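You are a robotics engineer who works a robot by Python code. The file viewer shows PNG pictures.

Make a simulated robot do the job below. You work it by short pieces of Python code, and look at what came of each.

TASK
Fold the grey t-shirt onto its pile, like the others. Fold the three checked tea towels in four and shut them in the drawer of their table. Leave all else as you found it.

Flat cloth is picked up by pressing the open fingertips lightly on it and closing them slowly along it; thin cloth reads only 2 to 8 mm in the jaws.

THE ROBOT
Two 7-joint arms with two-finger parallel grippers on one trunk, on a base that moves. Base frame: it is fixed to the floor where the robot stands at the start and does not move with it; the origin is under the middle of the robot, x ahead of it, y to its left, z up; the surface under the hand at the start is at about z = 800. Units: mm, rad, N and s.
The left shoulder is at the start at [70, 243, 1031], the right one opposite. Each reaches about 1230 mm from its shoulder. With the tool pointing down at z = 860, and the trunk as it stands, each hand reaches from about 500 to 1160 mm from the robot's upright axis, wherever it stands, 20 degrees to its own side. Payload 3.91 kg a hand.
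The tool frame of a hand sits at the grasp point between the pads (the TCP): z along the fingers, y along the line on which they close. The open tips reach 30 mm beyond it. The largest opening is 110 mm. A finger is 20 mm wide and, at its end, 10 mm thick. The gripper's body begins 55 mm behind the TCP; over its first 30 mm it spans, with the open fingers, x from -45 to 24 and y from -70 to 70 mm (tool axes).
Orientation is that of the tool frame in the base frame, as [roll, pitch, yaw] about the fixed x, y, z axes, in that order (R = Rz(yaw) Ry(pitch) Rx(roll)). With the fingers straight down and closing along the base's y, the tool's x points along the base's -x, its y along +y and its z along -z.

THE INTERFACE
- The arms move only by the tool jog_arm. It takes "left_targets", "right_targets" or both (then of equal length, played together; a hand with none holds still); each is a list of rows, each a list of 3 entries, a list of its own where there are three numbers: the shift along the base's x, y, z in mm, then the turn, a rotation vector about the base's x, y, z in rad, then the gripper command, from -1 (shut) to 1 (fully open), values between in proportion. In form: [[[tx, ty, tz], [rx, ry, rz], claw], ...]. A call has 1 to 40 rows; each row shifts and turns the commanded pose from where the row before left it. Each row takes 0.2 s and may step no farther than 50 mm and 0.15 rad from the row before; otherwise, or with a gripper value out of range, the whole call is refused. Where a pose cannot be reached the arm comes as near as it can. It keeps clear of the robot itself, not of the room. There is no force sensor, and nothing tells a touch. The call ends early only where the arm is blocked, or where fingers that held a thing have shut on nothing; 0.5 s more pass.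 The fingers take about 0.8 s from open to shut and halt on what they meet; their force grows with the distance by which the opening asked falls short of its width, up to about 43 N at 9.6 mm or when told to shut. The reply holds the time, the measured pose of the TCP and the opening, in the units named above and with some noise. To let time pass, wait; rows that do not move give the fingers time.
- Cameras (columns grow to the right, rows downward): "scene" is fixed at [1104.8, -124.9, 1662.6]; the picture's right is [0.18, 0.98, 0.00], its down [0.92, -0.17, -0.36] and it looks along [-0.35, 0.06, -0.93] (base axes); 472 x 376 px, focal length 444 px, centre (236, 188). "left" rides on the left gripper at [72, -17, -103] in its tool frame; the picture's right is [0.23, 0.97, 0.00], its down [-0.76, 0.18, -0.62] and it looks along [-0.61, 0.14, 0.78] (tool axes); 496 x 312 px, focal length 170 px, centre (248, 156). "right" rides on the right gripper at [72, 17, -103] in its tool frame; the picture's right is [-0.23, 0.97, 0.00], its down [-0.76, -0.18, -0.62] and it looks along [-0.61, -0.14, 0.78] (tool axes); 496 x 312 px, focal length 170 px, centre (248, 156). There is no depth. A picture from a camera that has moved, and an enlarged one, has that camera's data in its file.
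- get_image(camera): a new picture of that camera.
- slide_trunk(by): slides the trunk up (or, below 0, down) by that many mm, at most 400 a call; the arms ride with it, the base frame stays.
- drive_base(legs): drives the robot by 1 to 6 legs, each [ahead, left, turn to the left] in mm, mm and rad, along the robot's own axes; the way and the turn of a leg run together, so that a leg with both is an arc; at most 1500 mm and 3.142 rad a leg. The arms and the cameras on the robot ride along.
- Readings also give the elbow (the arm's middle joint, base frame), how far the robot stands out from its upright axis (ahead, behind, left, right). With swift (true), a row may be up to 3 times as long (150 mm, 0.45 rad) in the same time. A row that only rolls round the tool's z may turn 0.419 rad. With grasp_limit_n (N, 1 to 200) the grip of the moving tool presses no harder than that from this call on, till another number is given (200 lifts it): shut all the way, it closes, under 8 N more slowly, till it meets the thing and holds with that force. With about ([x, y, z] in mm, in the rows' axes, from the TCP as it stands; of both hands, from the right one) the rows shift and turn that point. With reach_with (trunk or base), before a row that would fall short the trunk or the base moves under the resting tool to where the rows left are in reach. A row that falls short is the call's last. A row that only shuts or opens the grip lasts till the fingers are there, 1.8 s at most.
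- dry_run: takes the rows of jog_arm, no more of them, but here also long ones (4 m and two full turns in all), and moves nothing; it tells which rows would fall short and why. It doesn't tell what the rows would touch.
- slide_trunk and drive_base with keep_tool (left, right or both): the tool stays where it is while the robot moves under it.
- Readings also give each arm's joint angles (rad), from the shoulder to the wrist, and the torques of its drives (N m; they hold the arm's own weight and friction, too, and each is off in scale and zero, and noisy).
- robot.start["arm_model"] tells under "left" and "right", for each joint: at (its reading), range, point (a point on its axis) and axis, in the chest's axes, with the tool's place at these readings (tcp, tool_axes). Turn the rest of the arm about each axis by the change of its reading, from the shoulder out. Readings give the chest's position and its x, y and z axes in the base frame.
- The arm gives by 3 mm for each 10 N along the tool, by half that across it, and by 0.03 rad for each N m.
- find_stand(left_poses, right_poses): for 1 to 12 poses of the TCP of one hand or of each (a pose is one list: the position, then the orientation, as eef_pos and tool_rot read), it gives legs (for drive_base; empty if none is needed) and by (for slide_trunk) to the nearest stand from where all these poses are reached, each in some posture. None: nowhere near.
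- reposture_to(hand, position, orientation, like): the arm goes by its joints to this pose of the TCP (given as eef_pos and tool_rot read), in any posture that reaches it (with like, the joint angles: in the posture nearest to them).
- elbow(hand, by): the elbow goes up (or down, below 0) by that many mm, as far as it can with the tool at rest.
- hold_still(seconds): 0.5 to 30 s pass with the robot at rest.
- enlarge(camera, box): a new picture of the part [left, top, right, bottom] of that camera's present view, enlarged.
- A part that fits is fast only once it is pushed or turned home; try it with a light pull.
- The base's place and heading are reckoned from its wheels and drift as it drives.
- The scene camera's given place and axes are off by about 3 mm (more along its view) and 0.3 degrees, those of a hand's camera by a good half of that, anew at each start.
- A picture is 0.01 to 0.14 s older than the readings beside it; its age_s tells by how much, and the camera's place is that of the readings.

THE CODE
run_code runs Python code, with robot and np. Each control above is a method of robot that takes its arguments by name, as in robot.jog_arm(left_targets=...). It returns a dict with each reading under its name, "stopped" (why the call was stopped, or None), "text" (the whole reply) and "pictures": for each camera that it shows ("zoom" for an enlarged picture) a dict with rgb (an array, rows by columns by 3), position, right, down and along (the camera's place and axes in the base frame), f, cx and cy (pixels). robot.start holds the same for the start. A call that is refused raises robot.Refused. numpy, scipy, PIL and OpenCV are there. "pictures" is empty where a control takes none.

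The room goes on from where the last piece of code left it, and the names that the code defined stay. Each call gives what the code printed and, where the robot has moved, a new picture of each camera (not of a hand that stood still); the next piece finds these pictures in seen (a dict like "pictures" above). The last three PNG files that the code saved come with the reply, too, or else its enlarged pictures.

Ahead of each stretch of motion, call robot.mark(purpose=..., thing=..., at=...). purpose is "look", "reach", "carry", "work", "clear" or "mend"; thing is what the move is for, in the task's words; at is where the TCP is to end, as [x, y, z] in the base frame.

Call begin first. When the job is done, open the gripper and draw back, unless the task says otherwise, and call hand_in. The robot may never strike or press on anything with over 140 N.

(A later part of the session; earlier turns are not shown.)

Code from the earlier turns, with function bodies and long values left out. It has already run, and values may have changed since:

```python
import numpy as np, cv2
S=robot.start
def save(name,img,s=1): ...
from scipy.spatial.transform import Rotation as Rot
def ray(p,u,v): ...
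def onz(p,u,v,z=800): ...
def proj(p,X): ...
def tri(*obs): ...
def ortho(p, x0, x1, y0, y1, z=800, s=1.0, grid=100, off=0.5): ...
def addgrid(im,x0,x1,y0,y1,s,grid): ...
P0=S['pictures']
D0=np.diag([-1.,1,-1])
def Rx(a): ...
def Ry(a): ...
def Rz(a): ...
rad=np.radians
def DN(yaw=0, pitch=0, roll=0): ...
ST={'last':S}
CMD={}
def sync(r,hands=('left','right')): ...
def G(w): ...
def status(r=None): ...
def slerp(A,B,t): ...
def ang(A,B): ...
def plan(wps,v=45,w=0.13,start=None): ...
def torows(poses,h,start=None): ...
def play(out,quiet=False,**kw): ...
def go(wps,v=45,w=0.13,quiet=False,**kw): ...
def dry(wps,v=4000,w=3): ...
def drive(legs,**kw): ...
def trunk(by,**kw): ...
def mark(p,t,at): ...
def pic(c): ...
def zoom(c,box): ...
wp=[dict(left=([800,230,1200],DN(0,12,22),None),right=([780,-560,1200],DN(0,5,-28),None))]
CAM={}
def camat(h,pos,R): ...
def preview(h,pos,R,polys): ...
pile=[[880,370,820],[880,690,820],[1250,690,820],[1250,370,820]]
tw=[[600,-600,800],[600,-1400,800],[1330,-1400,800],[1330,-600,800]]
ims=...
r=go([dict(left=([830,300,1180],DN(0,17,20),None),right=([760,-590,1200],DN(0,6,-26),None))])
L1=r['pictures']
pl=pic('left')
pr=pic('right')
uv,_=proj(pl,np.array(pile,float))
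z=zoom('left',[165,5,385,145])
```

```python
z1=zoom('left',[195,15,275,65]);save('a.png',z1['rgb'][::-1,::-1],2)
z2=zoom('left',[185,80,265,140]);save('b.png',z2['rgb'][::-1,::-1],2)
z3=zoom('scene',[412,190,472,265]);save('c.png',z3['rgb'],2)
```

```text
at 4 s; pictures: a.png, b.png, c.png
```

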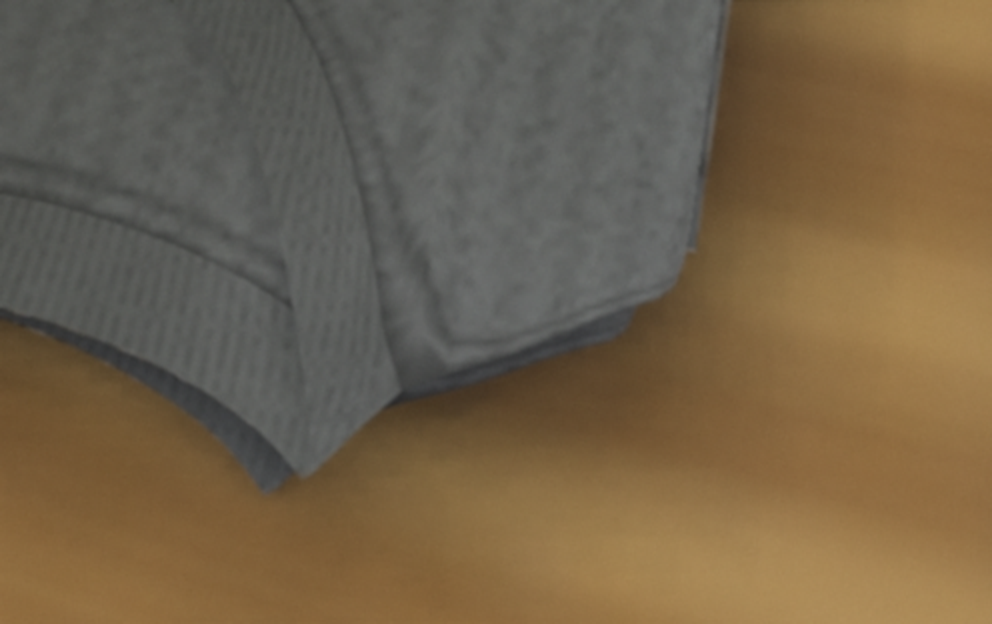

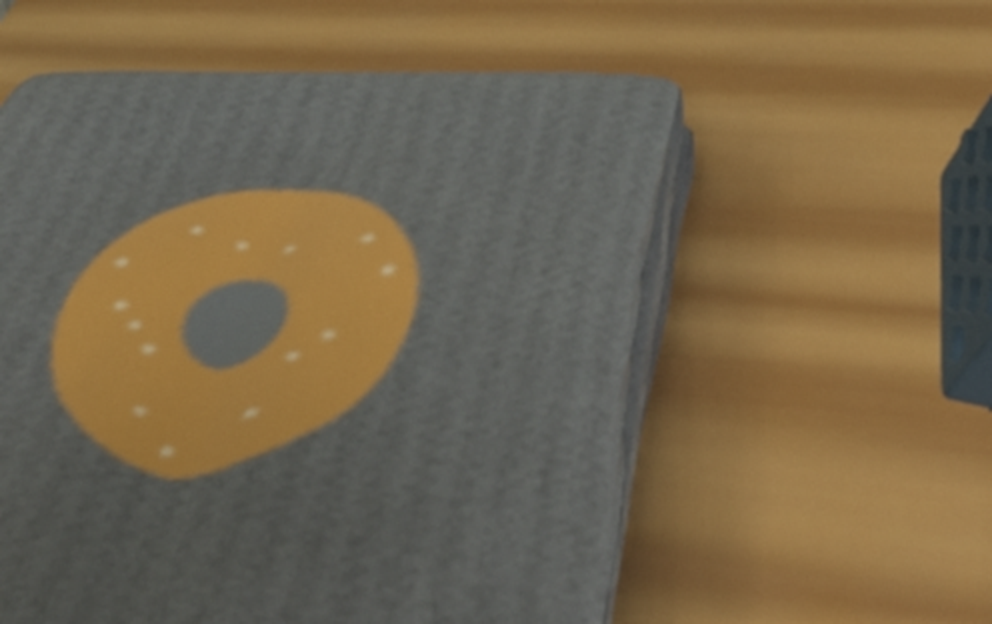

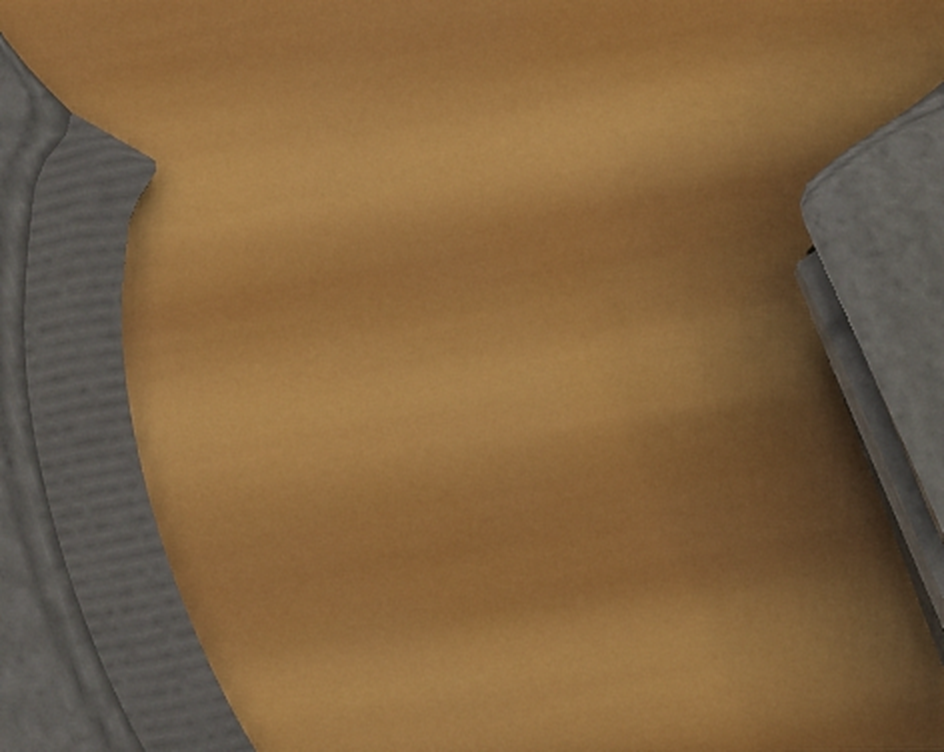

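```python
z4=zoom('right',[0,0,170,150]);save('a.png',z4['rgb'][::-1,::-1],2.5)
z5=zoom('right',[120,0,220,95]);save('b.png',z5['rgb'][::-1,::-1],2.5)
z6=zoom('right',[200,0,340,170]);save('c.png',z6['rgb'][::-1,::-1],2.5)
```

```text
at 4 s; pictures: a.png, b.png, c.png
```

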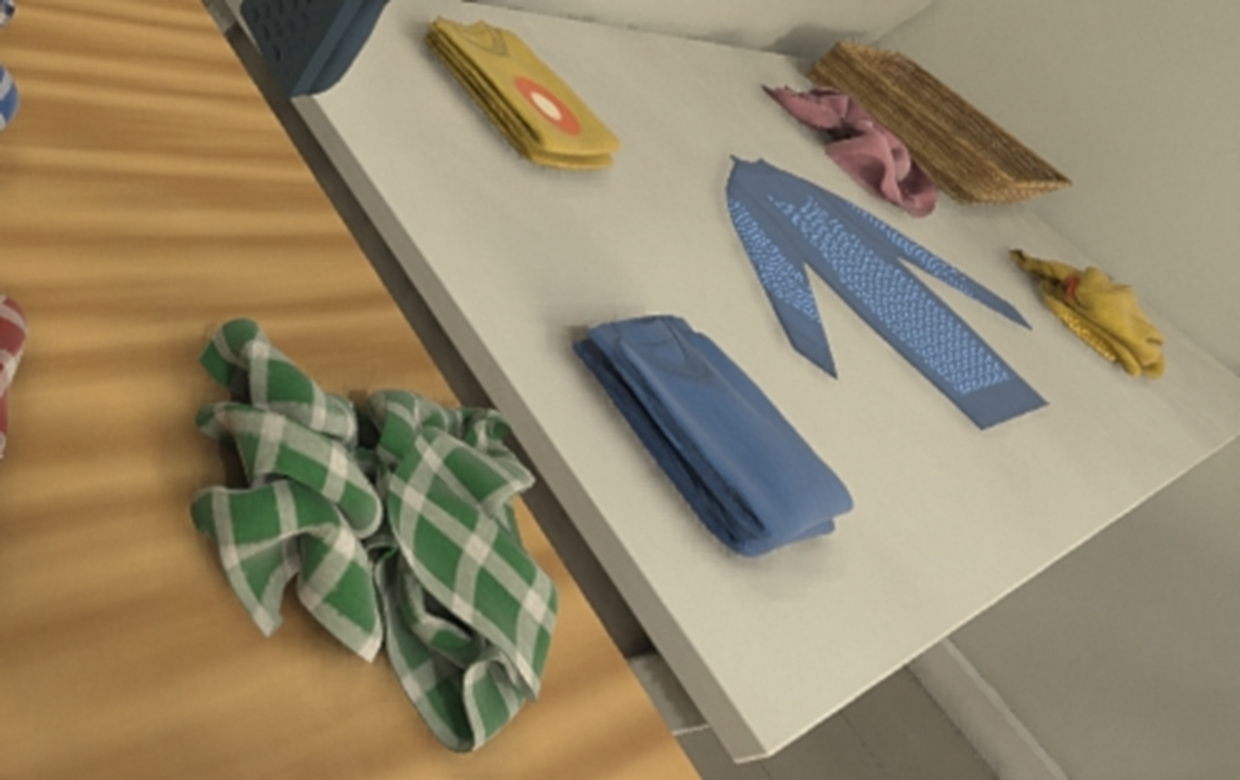

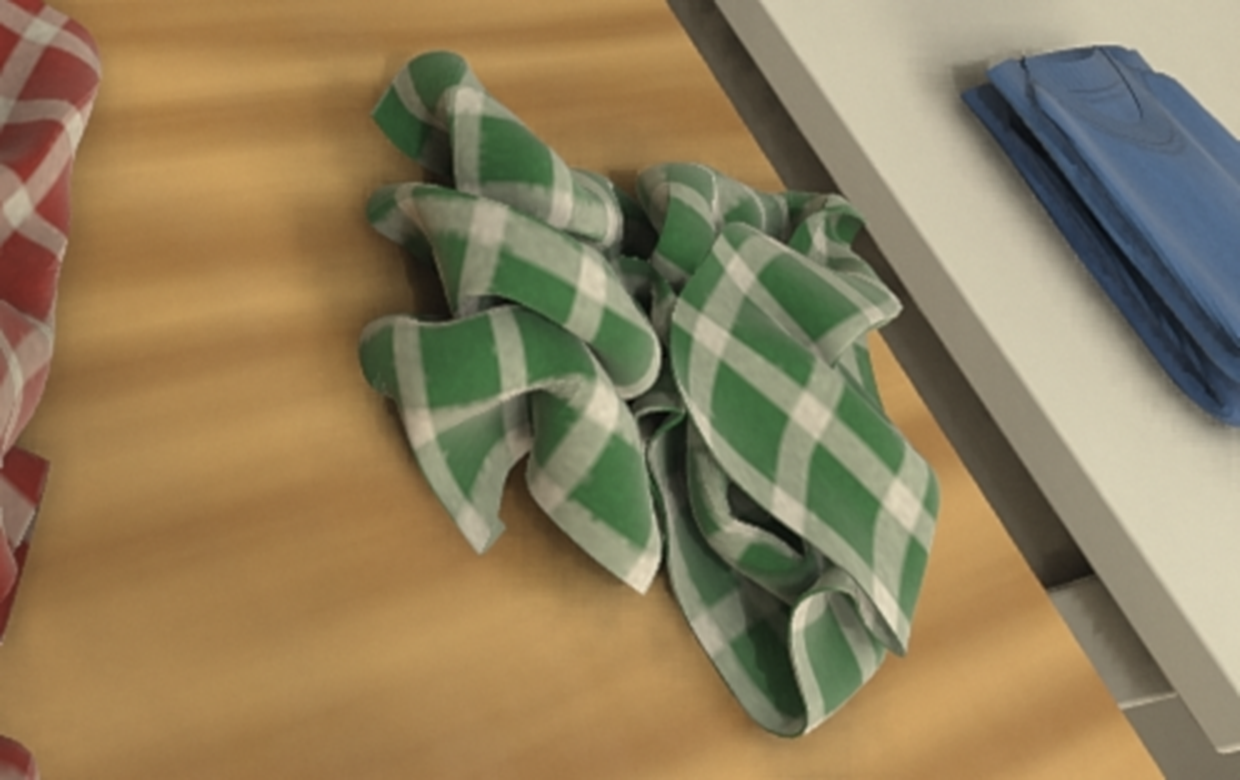

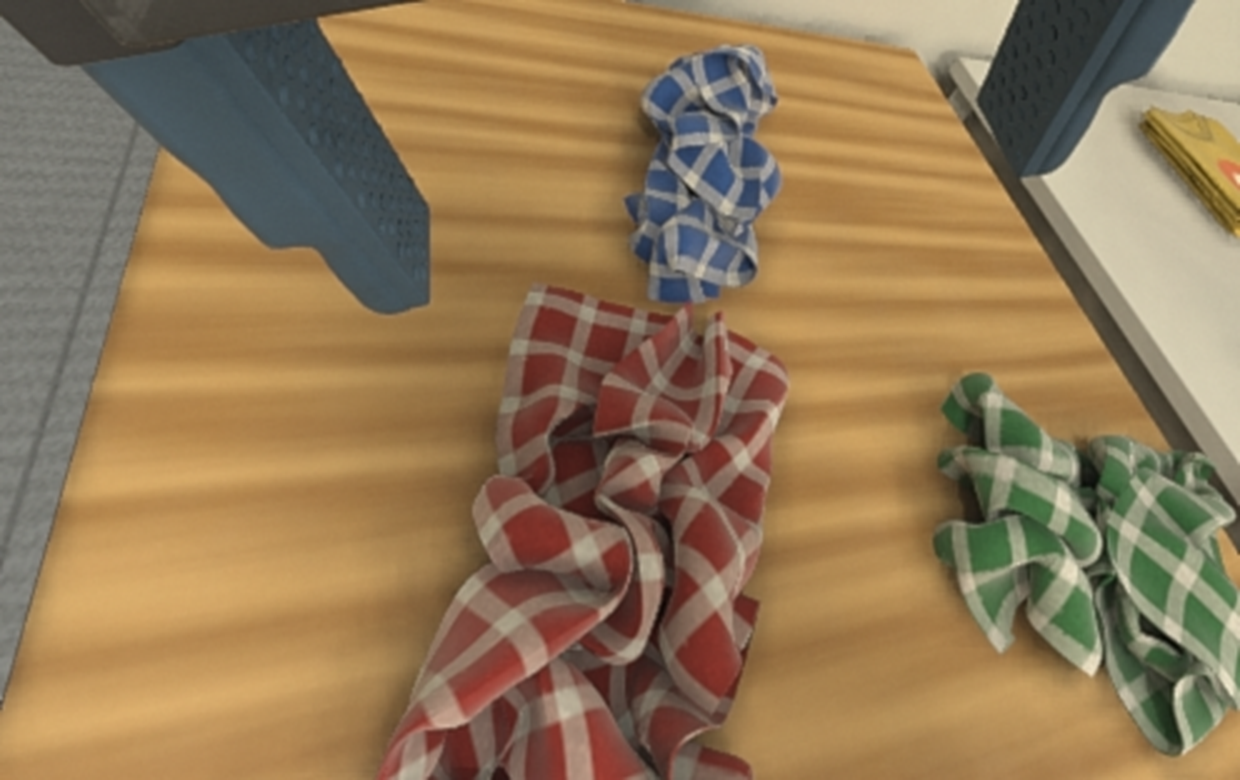

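```python
def rp(p,u,v,s): # pixel from a picture turned by 180 deg and scaled by s
    H,W=p['rgb'].shape[:2];return (p,W-u/s,H-v/s)
print('pile shoulder',tri(rp(z1,668,295,2),(z3,402.5,94)))
print('collar tip',tri((z3,78,82),rp(P0['left'],692,434,2.5)), onz(z3,78,82))
print('hem corner',tri((P0['scene'],110/2.5,469/2.5),rp(P0['right'],780,680,2.5)),onz(P0['scene'],110/2.5,469/2.5),onz(*rp(P0['right'],780,680,2.5)))
print('pile collar tip',tri(rp(z1,305,477,2),rp(P0['left'],480,381,2.5)))
AM=S['arm_model']
def fk_local(h,q):
    m=AM[h];R=np.eye(3);t=np.zeros(3);pts=[];axs=[]
    for i in range(7):
        a=np.array(m['axis'][i]);a=a/np.linalg.norm(a);p=np.array(m['point'][i])
        pts.append(R@p+t);axs.append(R@a)
        Ri=Rot.from_rotvec(a*(q[i]-m['at'][i])).as_matrix()
        t=t+R@(p-Ri@p);R=R@Ri
    return R@np.array(m['tcp'])+t,R@np.array(m['tool_axes']).T,np.array(pts),np.array(axs)
def chest(r=None):
    r=r or ST['last'];return np.array(r['chest position'],float),np.array(r['chest axes']).T
def chest_at(x,y,th=0,z=1030): return np.array([x,y,z])+Rz(th)@np.array([7.,0,0]),Rz(th)@Ry(0.0094)
def fk(h,q,ch=None):
    c,C=ch or chest();p,R,pts,axs=fk_local(h,q);return C@p+c,C@R,pts@C.T+c,axs@C.T
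def ik(h,pos,R,q0,ch=None,it=60):
    q=np.array(q0,float);lim=np.array(AM[h]['range'])
    for k in range(it):
        p,Q,pts,axs=fk(h,q,ch)
        e=np.r_[(pos-p)/300,Rot.from_matrix(R@Q.T).as_rotvec()]
        if np.linalg.norm(e)<1e-3:break
        J=np.vstack([np.cross(axs,p-pts).T/300,axs.T])
        free=np.ones(7)
        for _ in range(3):
            Jf=J*free;dq=Jf.T@np.linalg.solve(Jf@Jf.T+1e-3*np.eye(6),e)
            bad=((q+dq*.3>lim[:,1]-.02)&(dq>0))|((q+dq*.3<lim[:,0]+.02)&(dq<0))
            if not (bad&(free>0)).any():break
            free[bad]=0
        q=np.clip(q+dq*min(1,.3/max(1e-9,abs(dq).max())),lim[:,0]+.02,lim[:,1]-.02)
    return q,np.linalg.norm(e)
def simul(out,ch=None,q0=None,every=3):
    res={}
    for h in out:
        q=(q0 or {}).get(h,ST['last'][h+'_joint angles']);E=[];worst=0
        for i,(p,R,g) in enumerate(out[h]):
            q,e=ik(h,p,R,q,ch);pts=fk(h,q,ch)[2];E.append(pts[3]);worst=max(worst,e)
            if every and (i%every==every-1 or i==len(out[h])-1): print(h,i,p.round(),'e%.3f'%e,'elb',pts[3].round(),q.round(2))
        E=np.array(E);print(h,'worst %.3f'%worst,'elbow min',E.min(0).round(),'max',E.max(0).round());res[h]=q
    return res
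for h in ('left','right'):
    p,R,pts,_=fk(h,ST['last'][h+'_joint angles']);print(p.round(1),pts[3].round(),ST['last'][h+'_eef_pos'])
PS=pic('scene')
save('a.png',ortho(PS,550,1250,-520,320,z=802,s=1.6,grid=50))
```

```text
pile shoulder (array([911.34500877, 357.11946867, 830.27148246]), [1.0427664916356119, 1.0427664916355917])
collar tip (array([875.53143185, 244.5408408 , 800.62225284]), [0.03712179445668775, 0.03712179445658221]) [875.35206048 244.77151038 800.        ]
hem corner (array([ 698.61743765, -461.49702793,  784.60744437]), [3.2593424309488896, 3.2593424309490153]) [ 705.71842267 -458.9931403   800.        ] [ 698.17047007 -453.1561956   800.        ]
pile collar tip (array([872.0258717 , 418.13389998, 823.24821476]), [0.19617197197641772, 0.19617197197663824])
[ 817.5  302.9 1189. ] [ 393.  529. 1189.] [828.3, 302.3, 1181.2]
[ 746.  -588.1 1210.2] [ 340. -786. 1232.] [757.8, -588.3, 1201.9]
at 4 s; pictures: a.png
```

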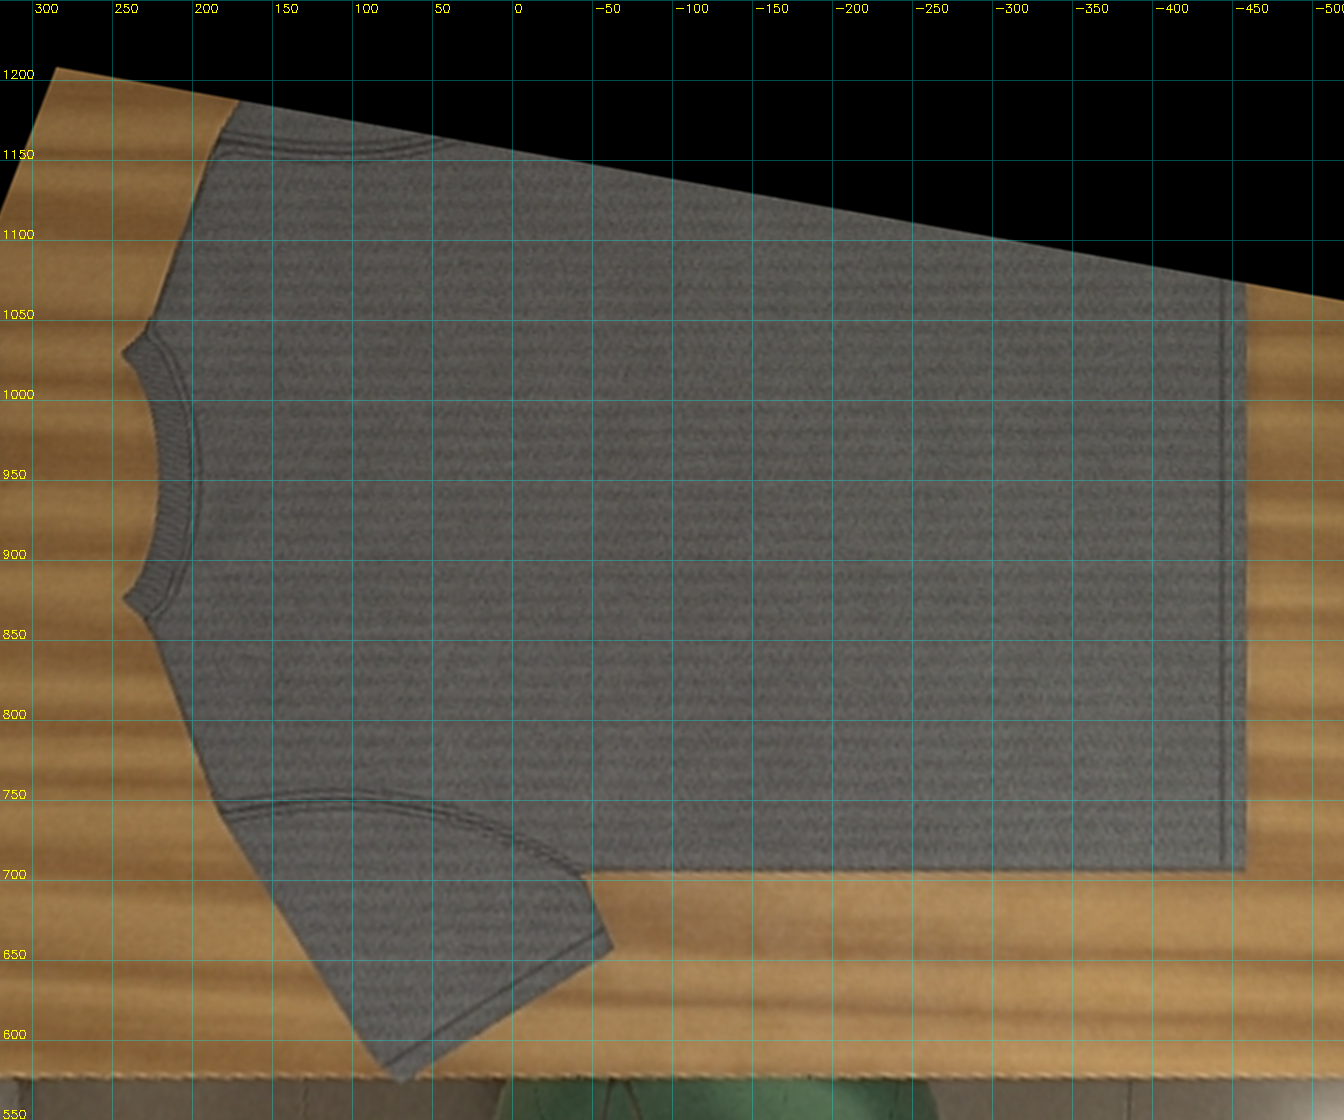

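```python
RL=DN(-58.5);RR=DN(-90)
wp=[dict(left=([628,30,880],RL,38),right=([726,-440,880],RR,38))]
out=plan(wp);simul(out,every=4);dry(wp)
mark('reach','grey t-shirt',[628,30,830])
r=play(out)
pl=pic('left');pr=pic('right');ps=pic('scene')
save('a.png',ortho(pl,540,760,-130,150,z=801,s=3.5,grid=20))
save('b.png',ortho(pr,620,820,-540,-340,z=801,s=3.5,grid=20))
```

```text
left 3 [ 768.  217. 1088.] e0.000 elb [ 397.  539. 1151.] [ 1.92  0.94 -1.58  1.82  1.52 -1.8   0.55]
left 7 [706. 134. 995.] e0.000 elb [ 411.  535. 1118.] [ 1.82  0.93 -1.58  2.    1.61 -1.69  0.44]
left 11 [644.  51. 903.] e0.000 elb [ 446.  511. 1081.] [ 1.71  0.86 -1.6   2.12  1.65 -1.59  0.31]
left 12 [628.  30. 880.] e0.000 elb [ 457.  501. 1070.] [ 1.67  0.84 -1.61  2.14  1.65 -1.57  0.28]
left worst 0.000 elbow min [ 396.  501. 1070.] max [ 457.  540. 1178.]
right 3 [ 750. -544. 1102.] e0.000 elb [ 362. -785. 1203.] [ 2.13  0.96 -1.86  1.72 -1.49  1.93 -1.96]
right 7 [ 739. -498. 1003.] e0.000 elb [ 372. -791. 1166.] [ 2.03  0.98 -1.87  1.8  -1.41  1.77 -1.38]
right 11 [ 729. -452.  905.] e0.000 elb [ 378. -797. 1129.] [ 1.91  1.   -1.89  1.89 -1.41  1.53 -0.83]
right 12 [ 726. -440.  880.] e0.000 elb [ 379. -797. 1119.] [ 1.89  1.   -1.9   1.91 -1.43  1.46 -0.7 ]
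right worst 0.001 elbow min [ 350. -797. 1119.] max [ 379. -782. 1228.]
every row is in reach
left [628.0, 31.0, 880.7] err [0.  1.  0.7] rerr 0.007 w 37.8 elb [453.0, 504.0, 1074.0] q [ 1.69  0.85 -1.61  2.15  1.66 -1.57  0.29]
right [726.2, -438.7, 881.0] err [0.2 1.3 1. ] rerr 0.006 w 37.8 elb [372.0, -789.0, 1171.0] q [ 2.06  0.97 -2.1   1.93 -1.36  1.36 -0.7 ]
base [3.3, -119.7, 0.005] out [790.0, 270.0, 700.0, 770.0] chest [9.7, -119.9, 1030.0] t 7.8 stopped: None
at 8 s; pictures: scene, right, left, a.png, b.png
```

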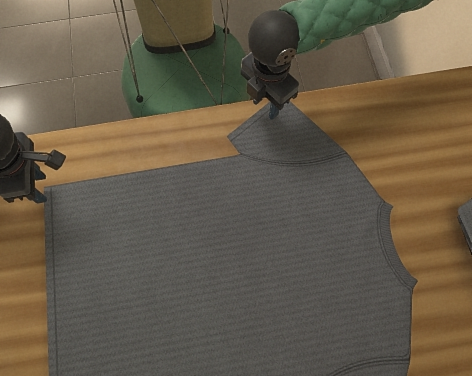

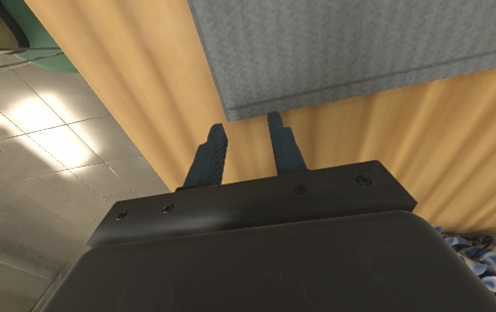

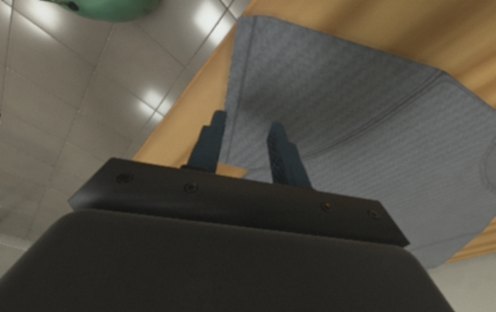

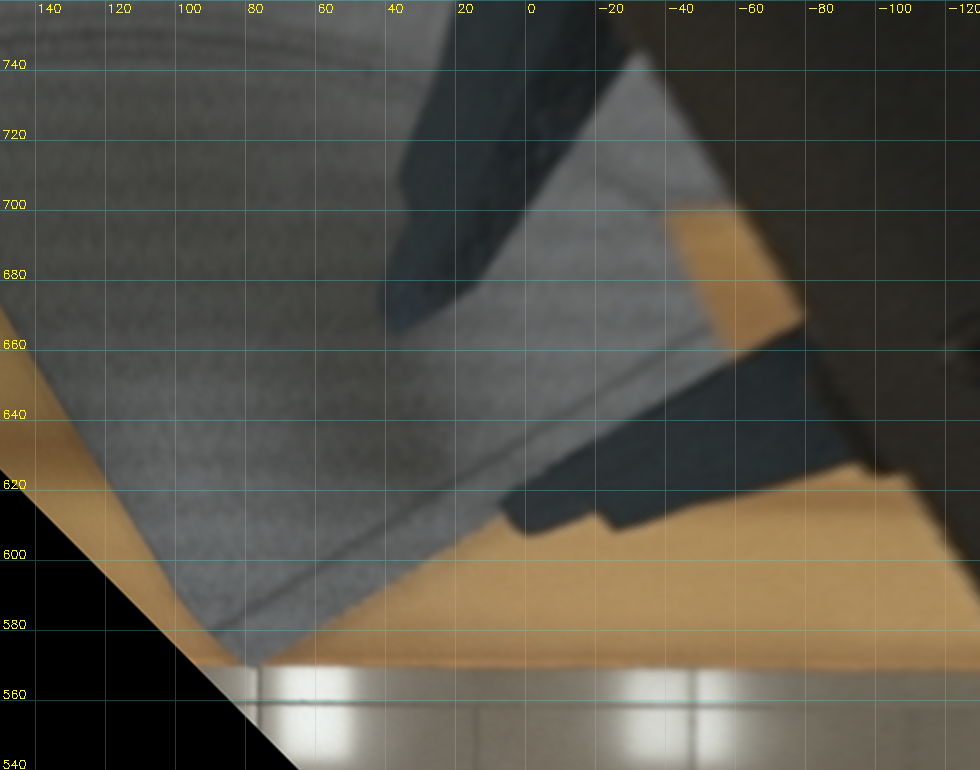

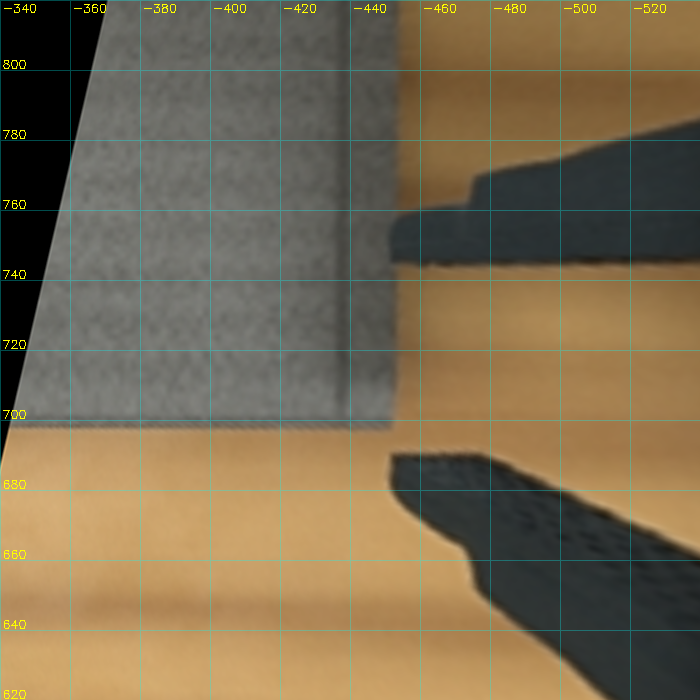

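```python
def force(h,r0,r1):
    q=r1[h+'_joint angles'];p,R,pts,axs=fk(h,q,chest(r1))
    J=np.cross(axs,(p-pts)/1000)
    dt=np.array(r1[h+'_joint torques'])-np.array(r0[h+'_joint torques'])
    return (-np.linalg.lstsq(J,dt,rcond=None)[0]).round(1)
mark('reach','grey t-shirt',[628,31,829])
r0=go([dict(left=([628,30,836],),right=([722,-437,836],),v=25)])
r1=go([dict(left=([628,30,829],),right=([722,-437,829],),v=4)])
for h in ('left','right'): print(h,force(h,r0,r1))
def tipzoom(h,s=2):
    z=zoom(h,[168,70,328,170]);return z['rgb'][::-1,::-1]
save('a.png',np.hstack([tipzoom('left'),tipzoom('right')]),1.4)
```

```text
left [628.4, 31.3, 835.9] err [ 0.4  1.3 -0.1] rerr 0.007 w 37.8 elb [455.0, 505.0, 1051.0] q [ 1.63  0.85 -1.64  2.16  1.59 -1.53  0.29]
right [721.6, -435.4, 837.8] err [-0.4  1.6  1.8] rerr 0.006 w 37.8 elb [379.0, -788.0, 1158.0] q [ 2.02  0.97 -2.14  1.95 -1.4   1.31 -0.68]
base [3.3, -119.6, 0.005] out [780.0, 270.0, 700.0, 770.0] chest [9.9, -119.8, 1029.5] t 8.7 stopped: None
left [628.1, 31.3, 832.1] err [0.1 1.3 3.1] rerr 0.005 w 37.8 elb [455.0, 505.0, 1048.0] q [ 1.62  0.85 -1.64  2.16  1.58 -1.52  0.29]
right [721.4, -435.9, 832.1] err [-0.6  1.1  3.1] rerr 0.004 w 37.8 elb [381.0, -788.0, 1155.0] q [ 2.01  0.96 -2.14  1.95 -1.41  1.3  -0.68]
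base [3.3, -119.7, 0.005] out [780.0, 270.0, 700.0, 770.0] chest [8.8, -119.9, 1029.5] t 9.5 stopped: None
left [-1.2  0.9  8. ]
right [-1.8 -2.8  5.1]
at 9 s; pictures: scene, right, left, a.png
```

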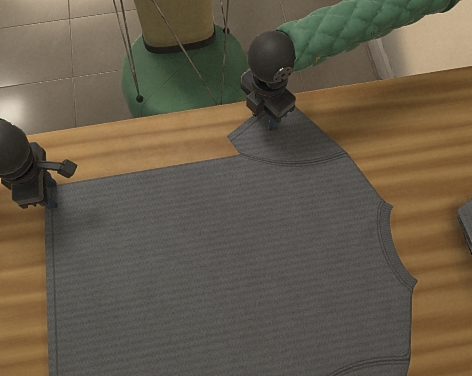

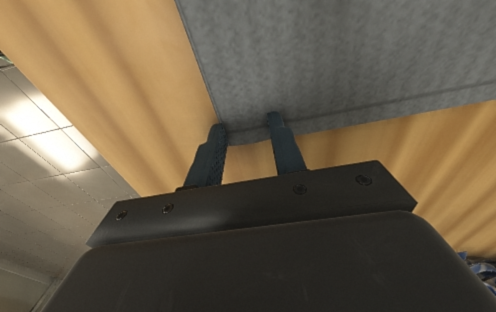

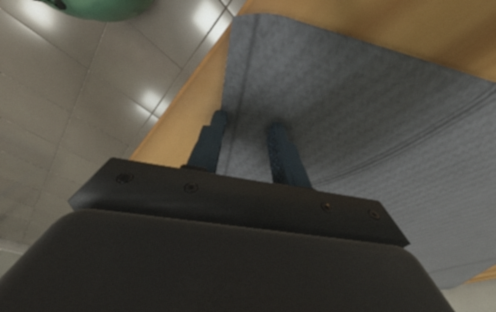

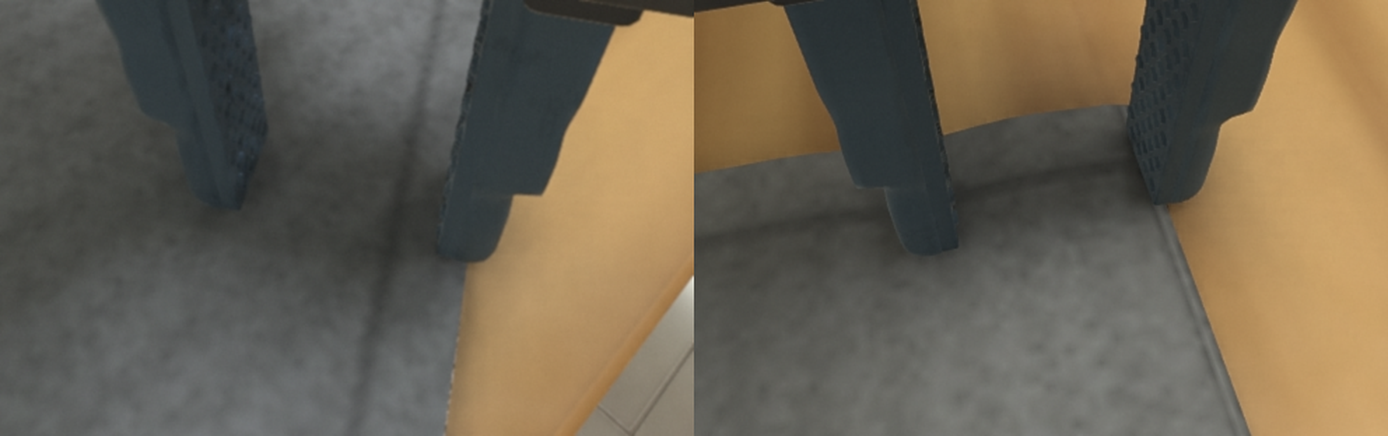

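```python
mark('reach','grey t-shirt',[641,38,829])
r2=go([dict(left=([641,38,829],None,0),right=([737,-437,829],None,0),n=7),dict(left=(),right=(),n=2)])
for h in ('left','right'): print(h,force(h,r0,r2))
save('a.png',np.hstack([tipzoom('left'),tipzoom('right')]),1.4)
```

```text
left [641.2, 38.9, 832.2] err [0.2 0.9 3.2] rerr 0.002 w 3.0 elb [453.0, 506.0, 1051.0] q [ 1.63  0.85 -1.65  2.13  1.58 -1.52  0.26]
right [735.9, -435.5, 832.2] err [-1.1  1.5  3.2] rerr 0.003 w 3.7 elb [390.0, -781.0, 1155.0] q [ 2.    0.95 -2.13  1.91 -1.41  1.3  -0.7 ]
base [3.3, -119.7, 0.005] out [800.0, 270.0, 710.0, 760.0] chest [8.4, -119.9, 1029.7] t 11.4 stopped: None
left [-0.6 -0.7  5.8]
right [-2.6 -0.8  3.3]
at 11 s; pictures: scene, right, left, a.png
```

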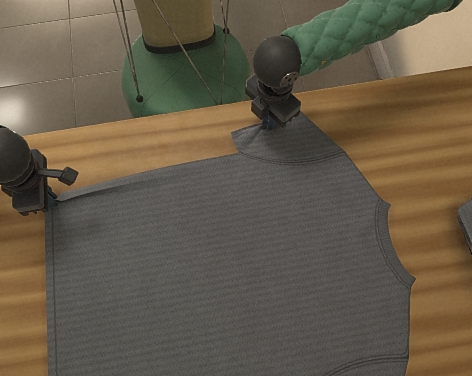

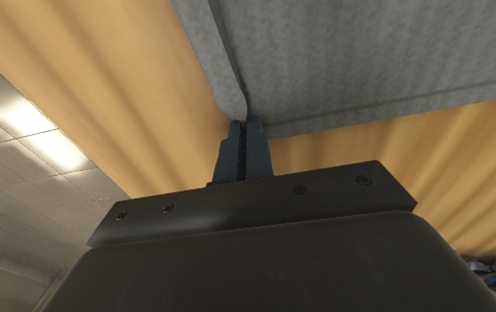

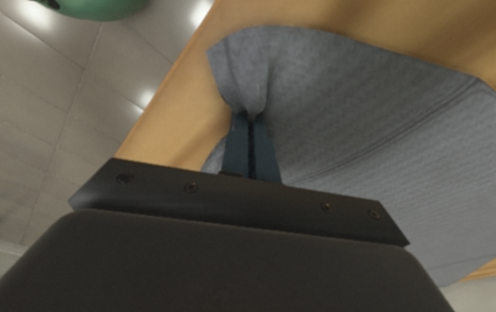

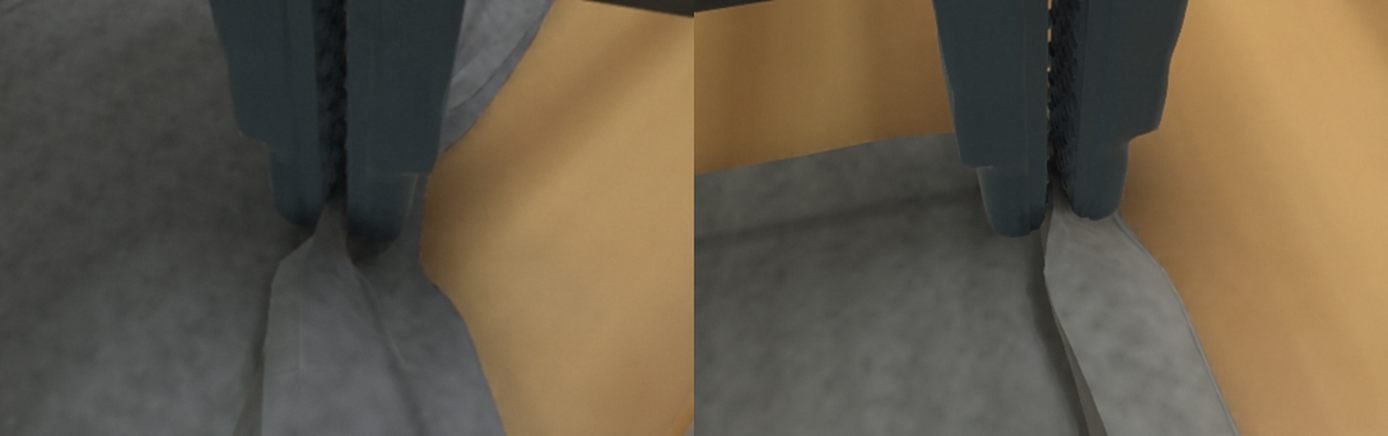

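```python
def tcp(tip,R): return np.array(tip,float)-30*R[:,2]
def tipof(h): return CMD[h][0]+30*CMD[h][1][:,2]
def arc(t0,t1,H,R0,R1,n,g=-1,tilt=None):
    t0=np.array(t0,float);t1=np.array(t1,float);o=[]
    for i in range(1,n+1):
        s=i/n; s=0.6*s+0.4*(1-np.cos(np.pi*s))/2; th=np.pi*s
        u=(1-np.cos(th))/2
        tip=t0+(t1-t0)*u+np.array([0,0,H*np.sin(th)])
        R=slerp(R0,R1,s);o.append([tcp(tip,R),R,g])
    return o
def chk(out):
    for h in out:
        rows=torows(out[h],h)
        print(h,len(rows),'max step %.1f %.3f'%(max(np.linalg.norm(r[0]) for r in rows),max(np.linalg.norm(r[1]) for r in rows)))
RL1=Ry(rad(30))@DN(-112);RR1=Ry(rad(30))@DN(-90)
out=dict(left=arc([641,38,802],[972,38,817],130,RL,RL1,18),right=arc([737,-437,802],[876,-437,817],55,RR,RR1,18))
chk(out);simul(out,every=6);dry(out)
```

```text
left 18 max step 36.4 0.072
right 18 max step 16.0 0.036
left 5 [714.  40. 940.] e0.000 elb [ 479.  473. 1086.] [ 1.7   0.77 -1.56  1.85  1.85 -1.67 -0.19]
left 11 [915.  40. 947.] e0.000 elb [ 569.  327. 1078.] [ 1.66  0.45 -1.56  1.11  1.91 -1.91 -0.94]
left 17 [987.  38. 843.] e0.000 elb [ 606.  191. 1036.] [ 1.59  0.19 -1.73  0.58  1.92 -1.99 -1.53]
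left worst 0.001 elbow min [ 455.  191. 1036.] max [ 606.  502. 1091.]
right 5 [ 770. -437.  879.] e0.000 elb [ 422. -749. 1170.] [ 2.    0.86 -2.1   1.72 -1.21  1.46 -0.83]
right 11 [ 858. -437.  886.] e0.000 elb [ 495. -672. 1159.] [ 1.9   0.67 -2.08  1.34 -1.05  1.66 -1.01]
right 17 [ 891. -437.  843.] e0.000 elb [ 535. -622. 1122.] [ 1.8   0.56 -2.09  1.12 -0.98  1.78 -1.11]
right worst 0.001 elbow min [ 396. -776. 1122.] max [ 535. -622. 1173.]
every row is in reach
at 11 s; pictures: scene
```

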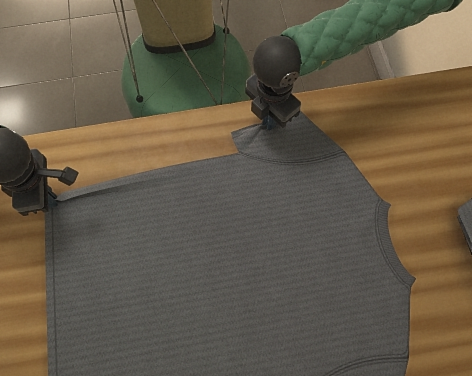

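```python
RL1=Ry(rad(24))@DN(-112)
out=dict(left=arc([641,38,802],[972,38,817],130,RL,RL1,18),right=arc([737,-437,802],[876,-437,817],55,RR,RR1,18))
mark('work','grey t-shirt',out['left'][-1][0])
r=play(out)
def sortho(name='a.png',x0=560,x1=1220,y0=-560,y1=330,z=802,s=1.4,grid=50):
    global PS
    PS=pic('scene');PS['position']=PS['position']+SOFF
    save(name,ortho(PS,x0,x1,y0,y1,z=z,s=s,grid=grid))
SOFF=np.array([-5.,6,0])
sortho()
```

```text
left [984.9, 39.5, 845.3] err [0.7 1.5 0.9] rerr 0.003 w 3.0 elb [596.0, 254.0, 1034.0] q [ 1.58  0.31 -1.58  0.83  1.79 -1.92 -1.41]
right [890.0, -436.2, 845.0] err [-1.   0.8  2. ] rerr 0.003 w 3.7 elb [527.0, -636.0, 1133.0] q [ 1.83  0.59 -2.08  1.18 -0.99  1.78 -1.08]
base [3.3, -119.7, 0.005] out [1130.0, 270.0, 450.0, 620.0] chest [13.1, -120.3, 1030.5] t 15.6 stopped: None
at 16 s; pictures: scene, right, left, a.png
```

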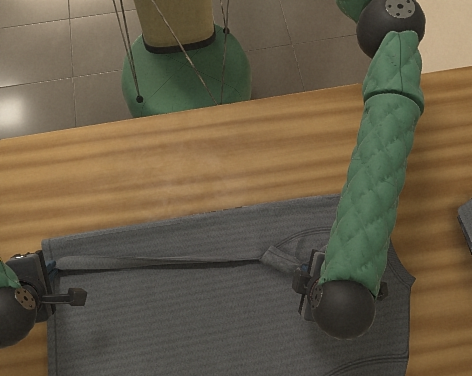

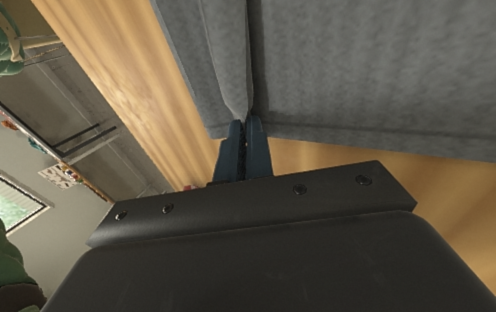

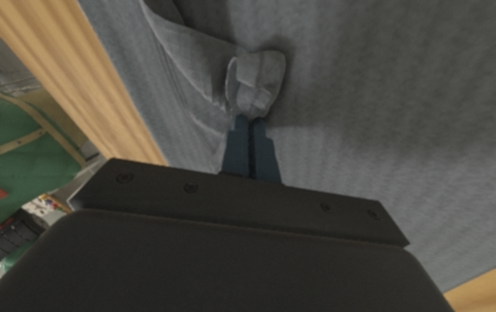

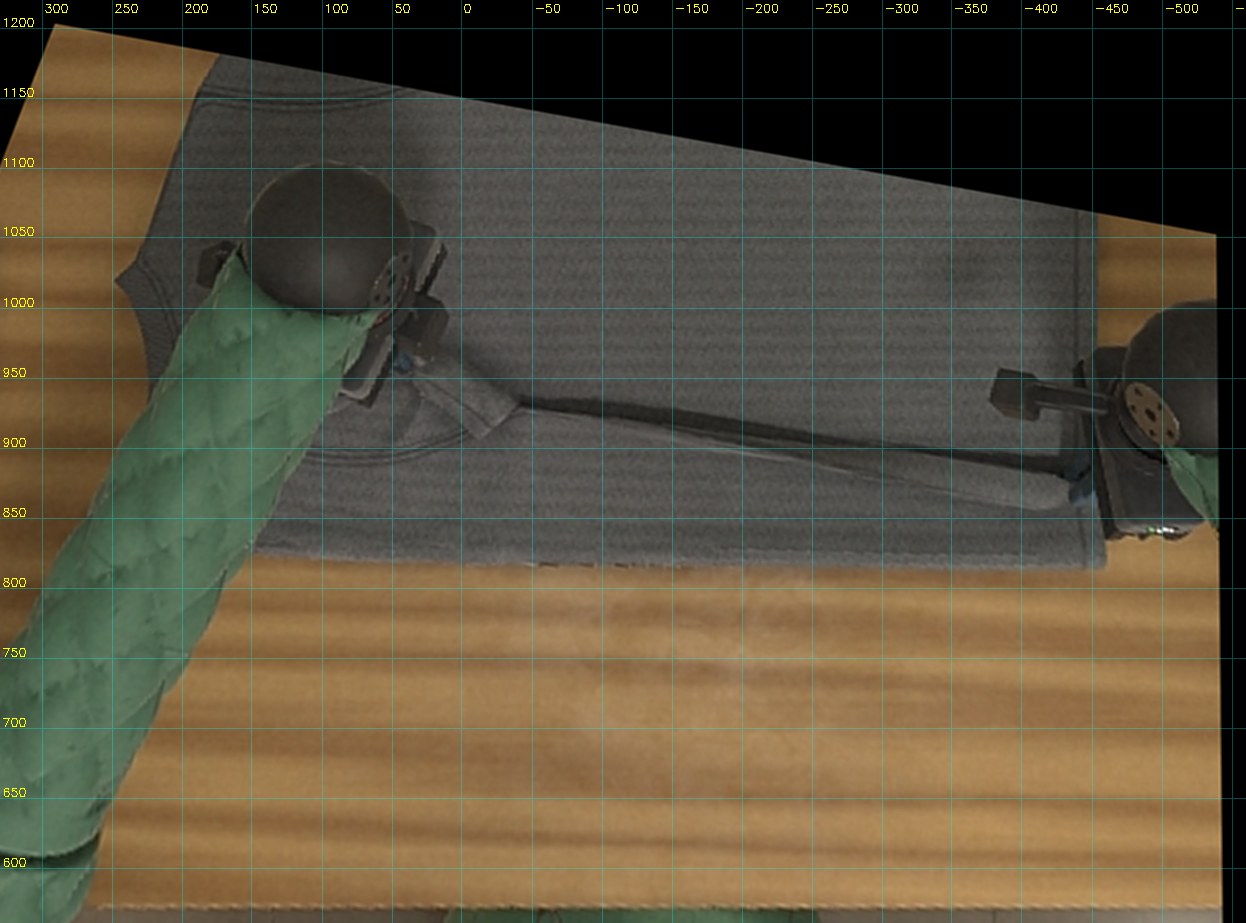

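```python
mark('clear','grey t-shirt',[960,60,950])
L=CMD['left'][0].copy();R_=CMD['right'][0].copy()
r=go([dict(left=(L+[-16,0,-3],),right=(R_+[-4,0,-3],),n=2),
      dict(left=(L+[-12,0,2],None,36),right=(R_+[0,0,2],None,36),n=3),dict(left=(),right=(),n=1),
      dict(left=(L+[6,0,35],),right=(R_+[20,0,35],),n=2),
      dict(left=([930,130,1020],DN(-50),None),right=([900,-450,1020],DN(-45),None))])
sortho()
pl=pic('left');save('b.png',ortho(pl,760,1200,-150,300,z=804,s=2,grid=50))
```

```text
left [929.5, 131.5, 1020.6] err [-0.5  1.5  0.6] rerr 0.006 w 36.0 elb [513.0, 417.0, 1135.0] q [ 1.8   0.64 -1.59  1.32  1.72 -1.72 -0.18]
right [899.0, -448.1, 1022.2] err [-1.   1.9  2.2] rerr 0.004 w 35.5 elb [455.0, -702.0, 1203.0] q [ 2.02  0.74 -1.93  1.4  -1.24  1.57 -1.76]
base [3.3, -119.7, 0.005] out [990.0, 270.0, 620.0, 680.0] chest [10.9, -119.6, 1029.8] t 21.1 stopped: None
at 21 s; pictures: scene, right, left, a.png, b.png
```

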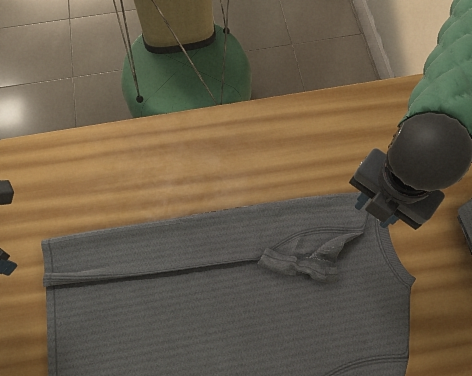

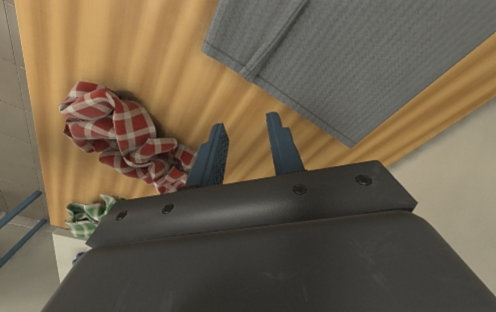

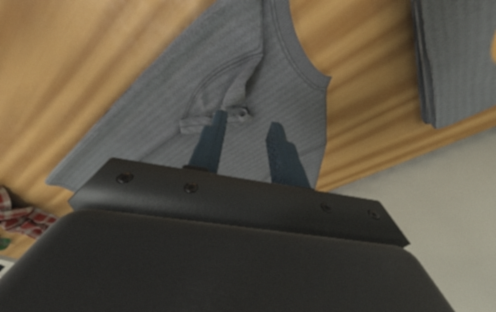

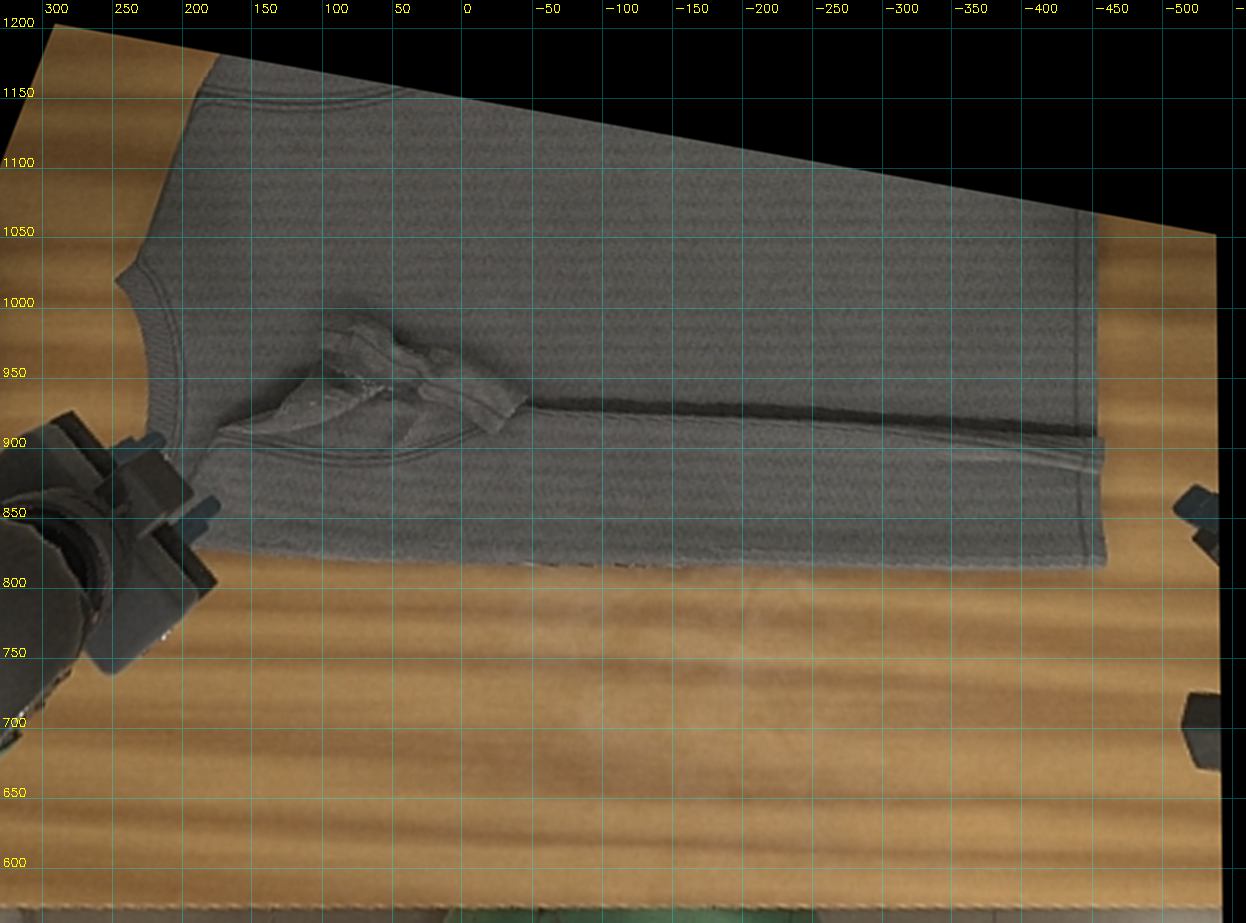

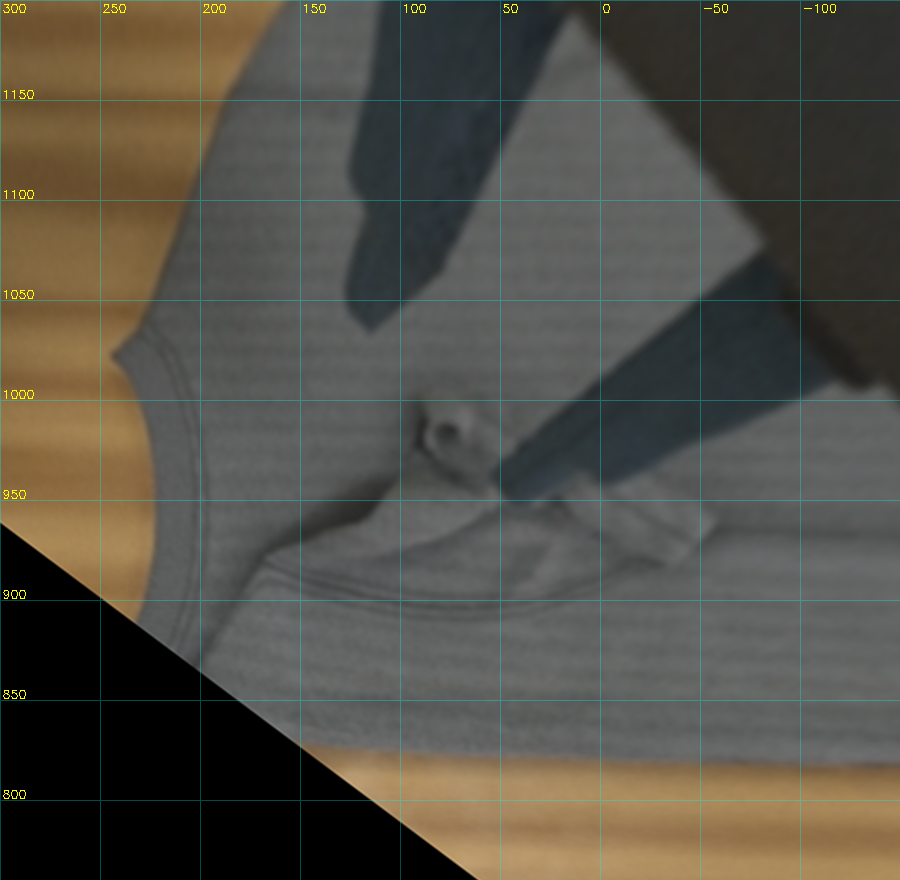

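```python
zs=zoom('scene',[250,205,370,300]);save('a.png',zs['rgb'][::-1,::-1].astype(float).clip(0,150)*1.7,2.4)
zl=zoom('left',[165,40,285,140]);save('b.png',zl['rgb'][::-1,::-1].astype(float).clip(0,150)*1.7,2.4)
zr=zoom('right',[190,10,320,100]);save('c.png',zr['rgb'][::-1,::-1].astype(float).clip(0,150)*1.7,2.4)
```

```text
at 21 s; pictures: a.png, b.png, c.png
```

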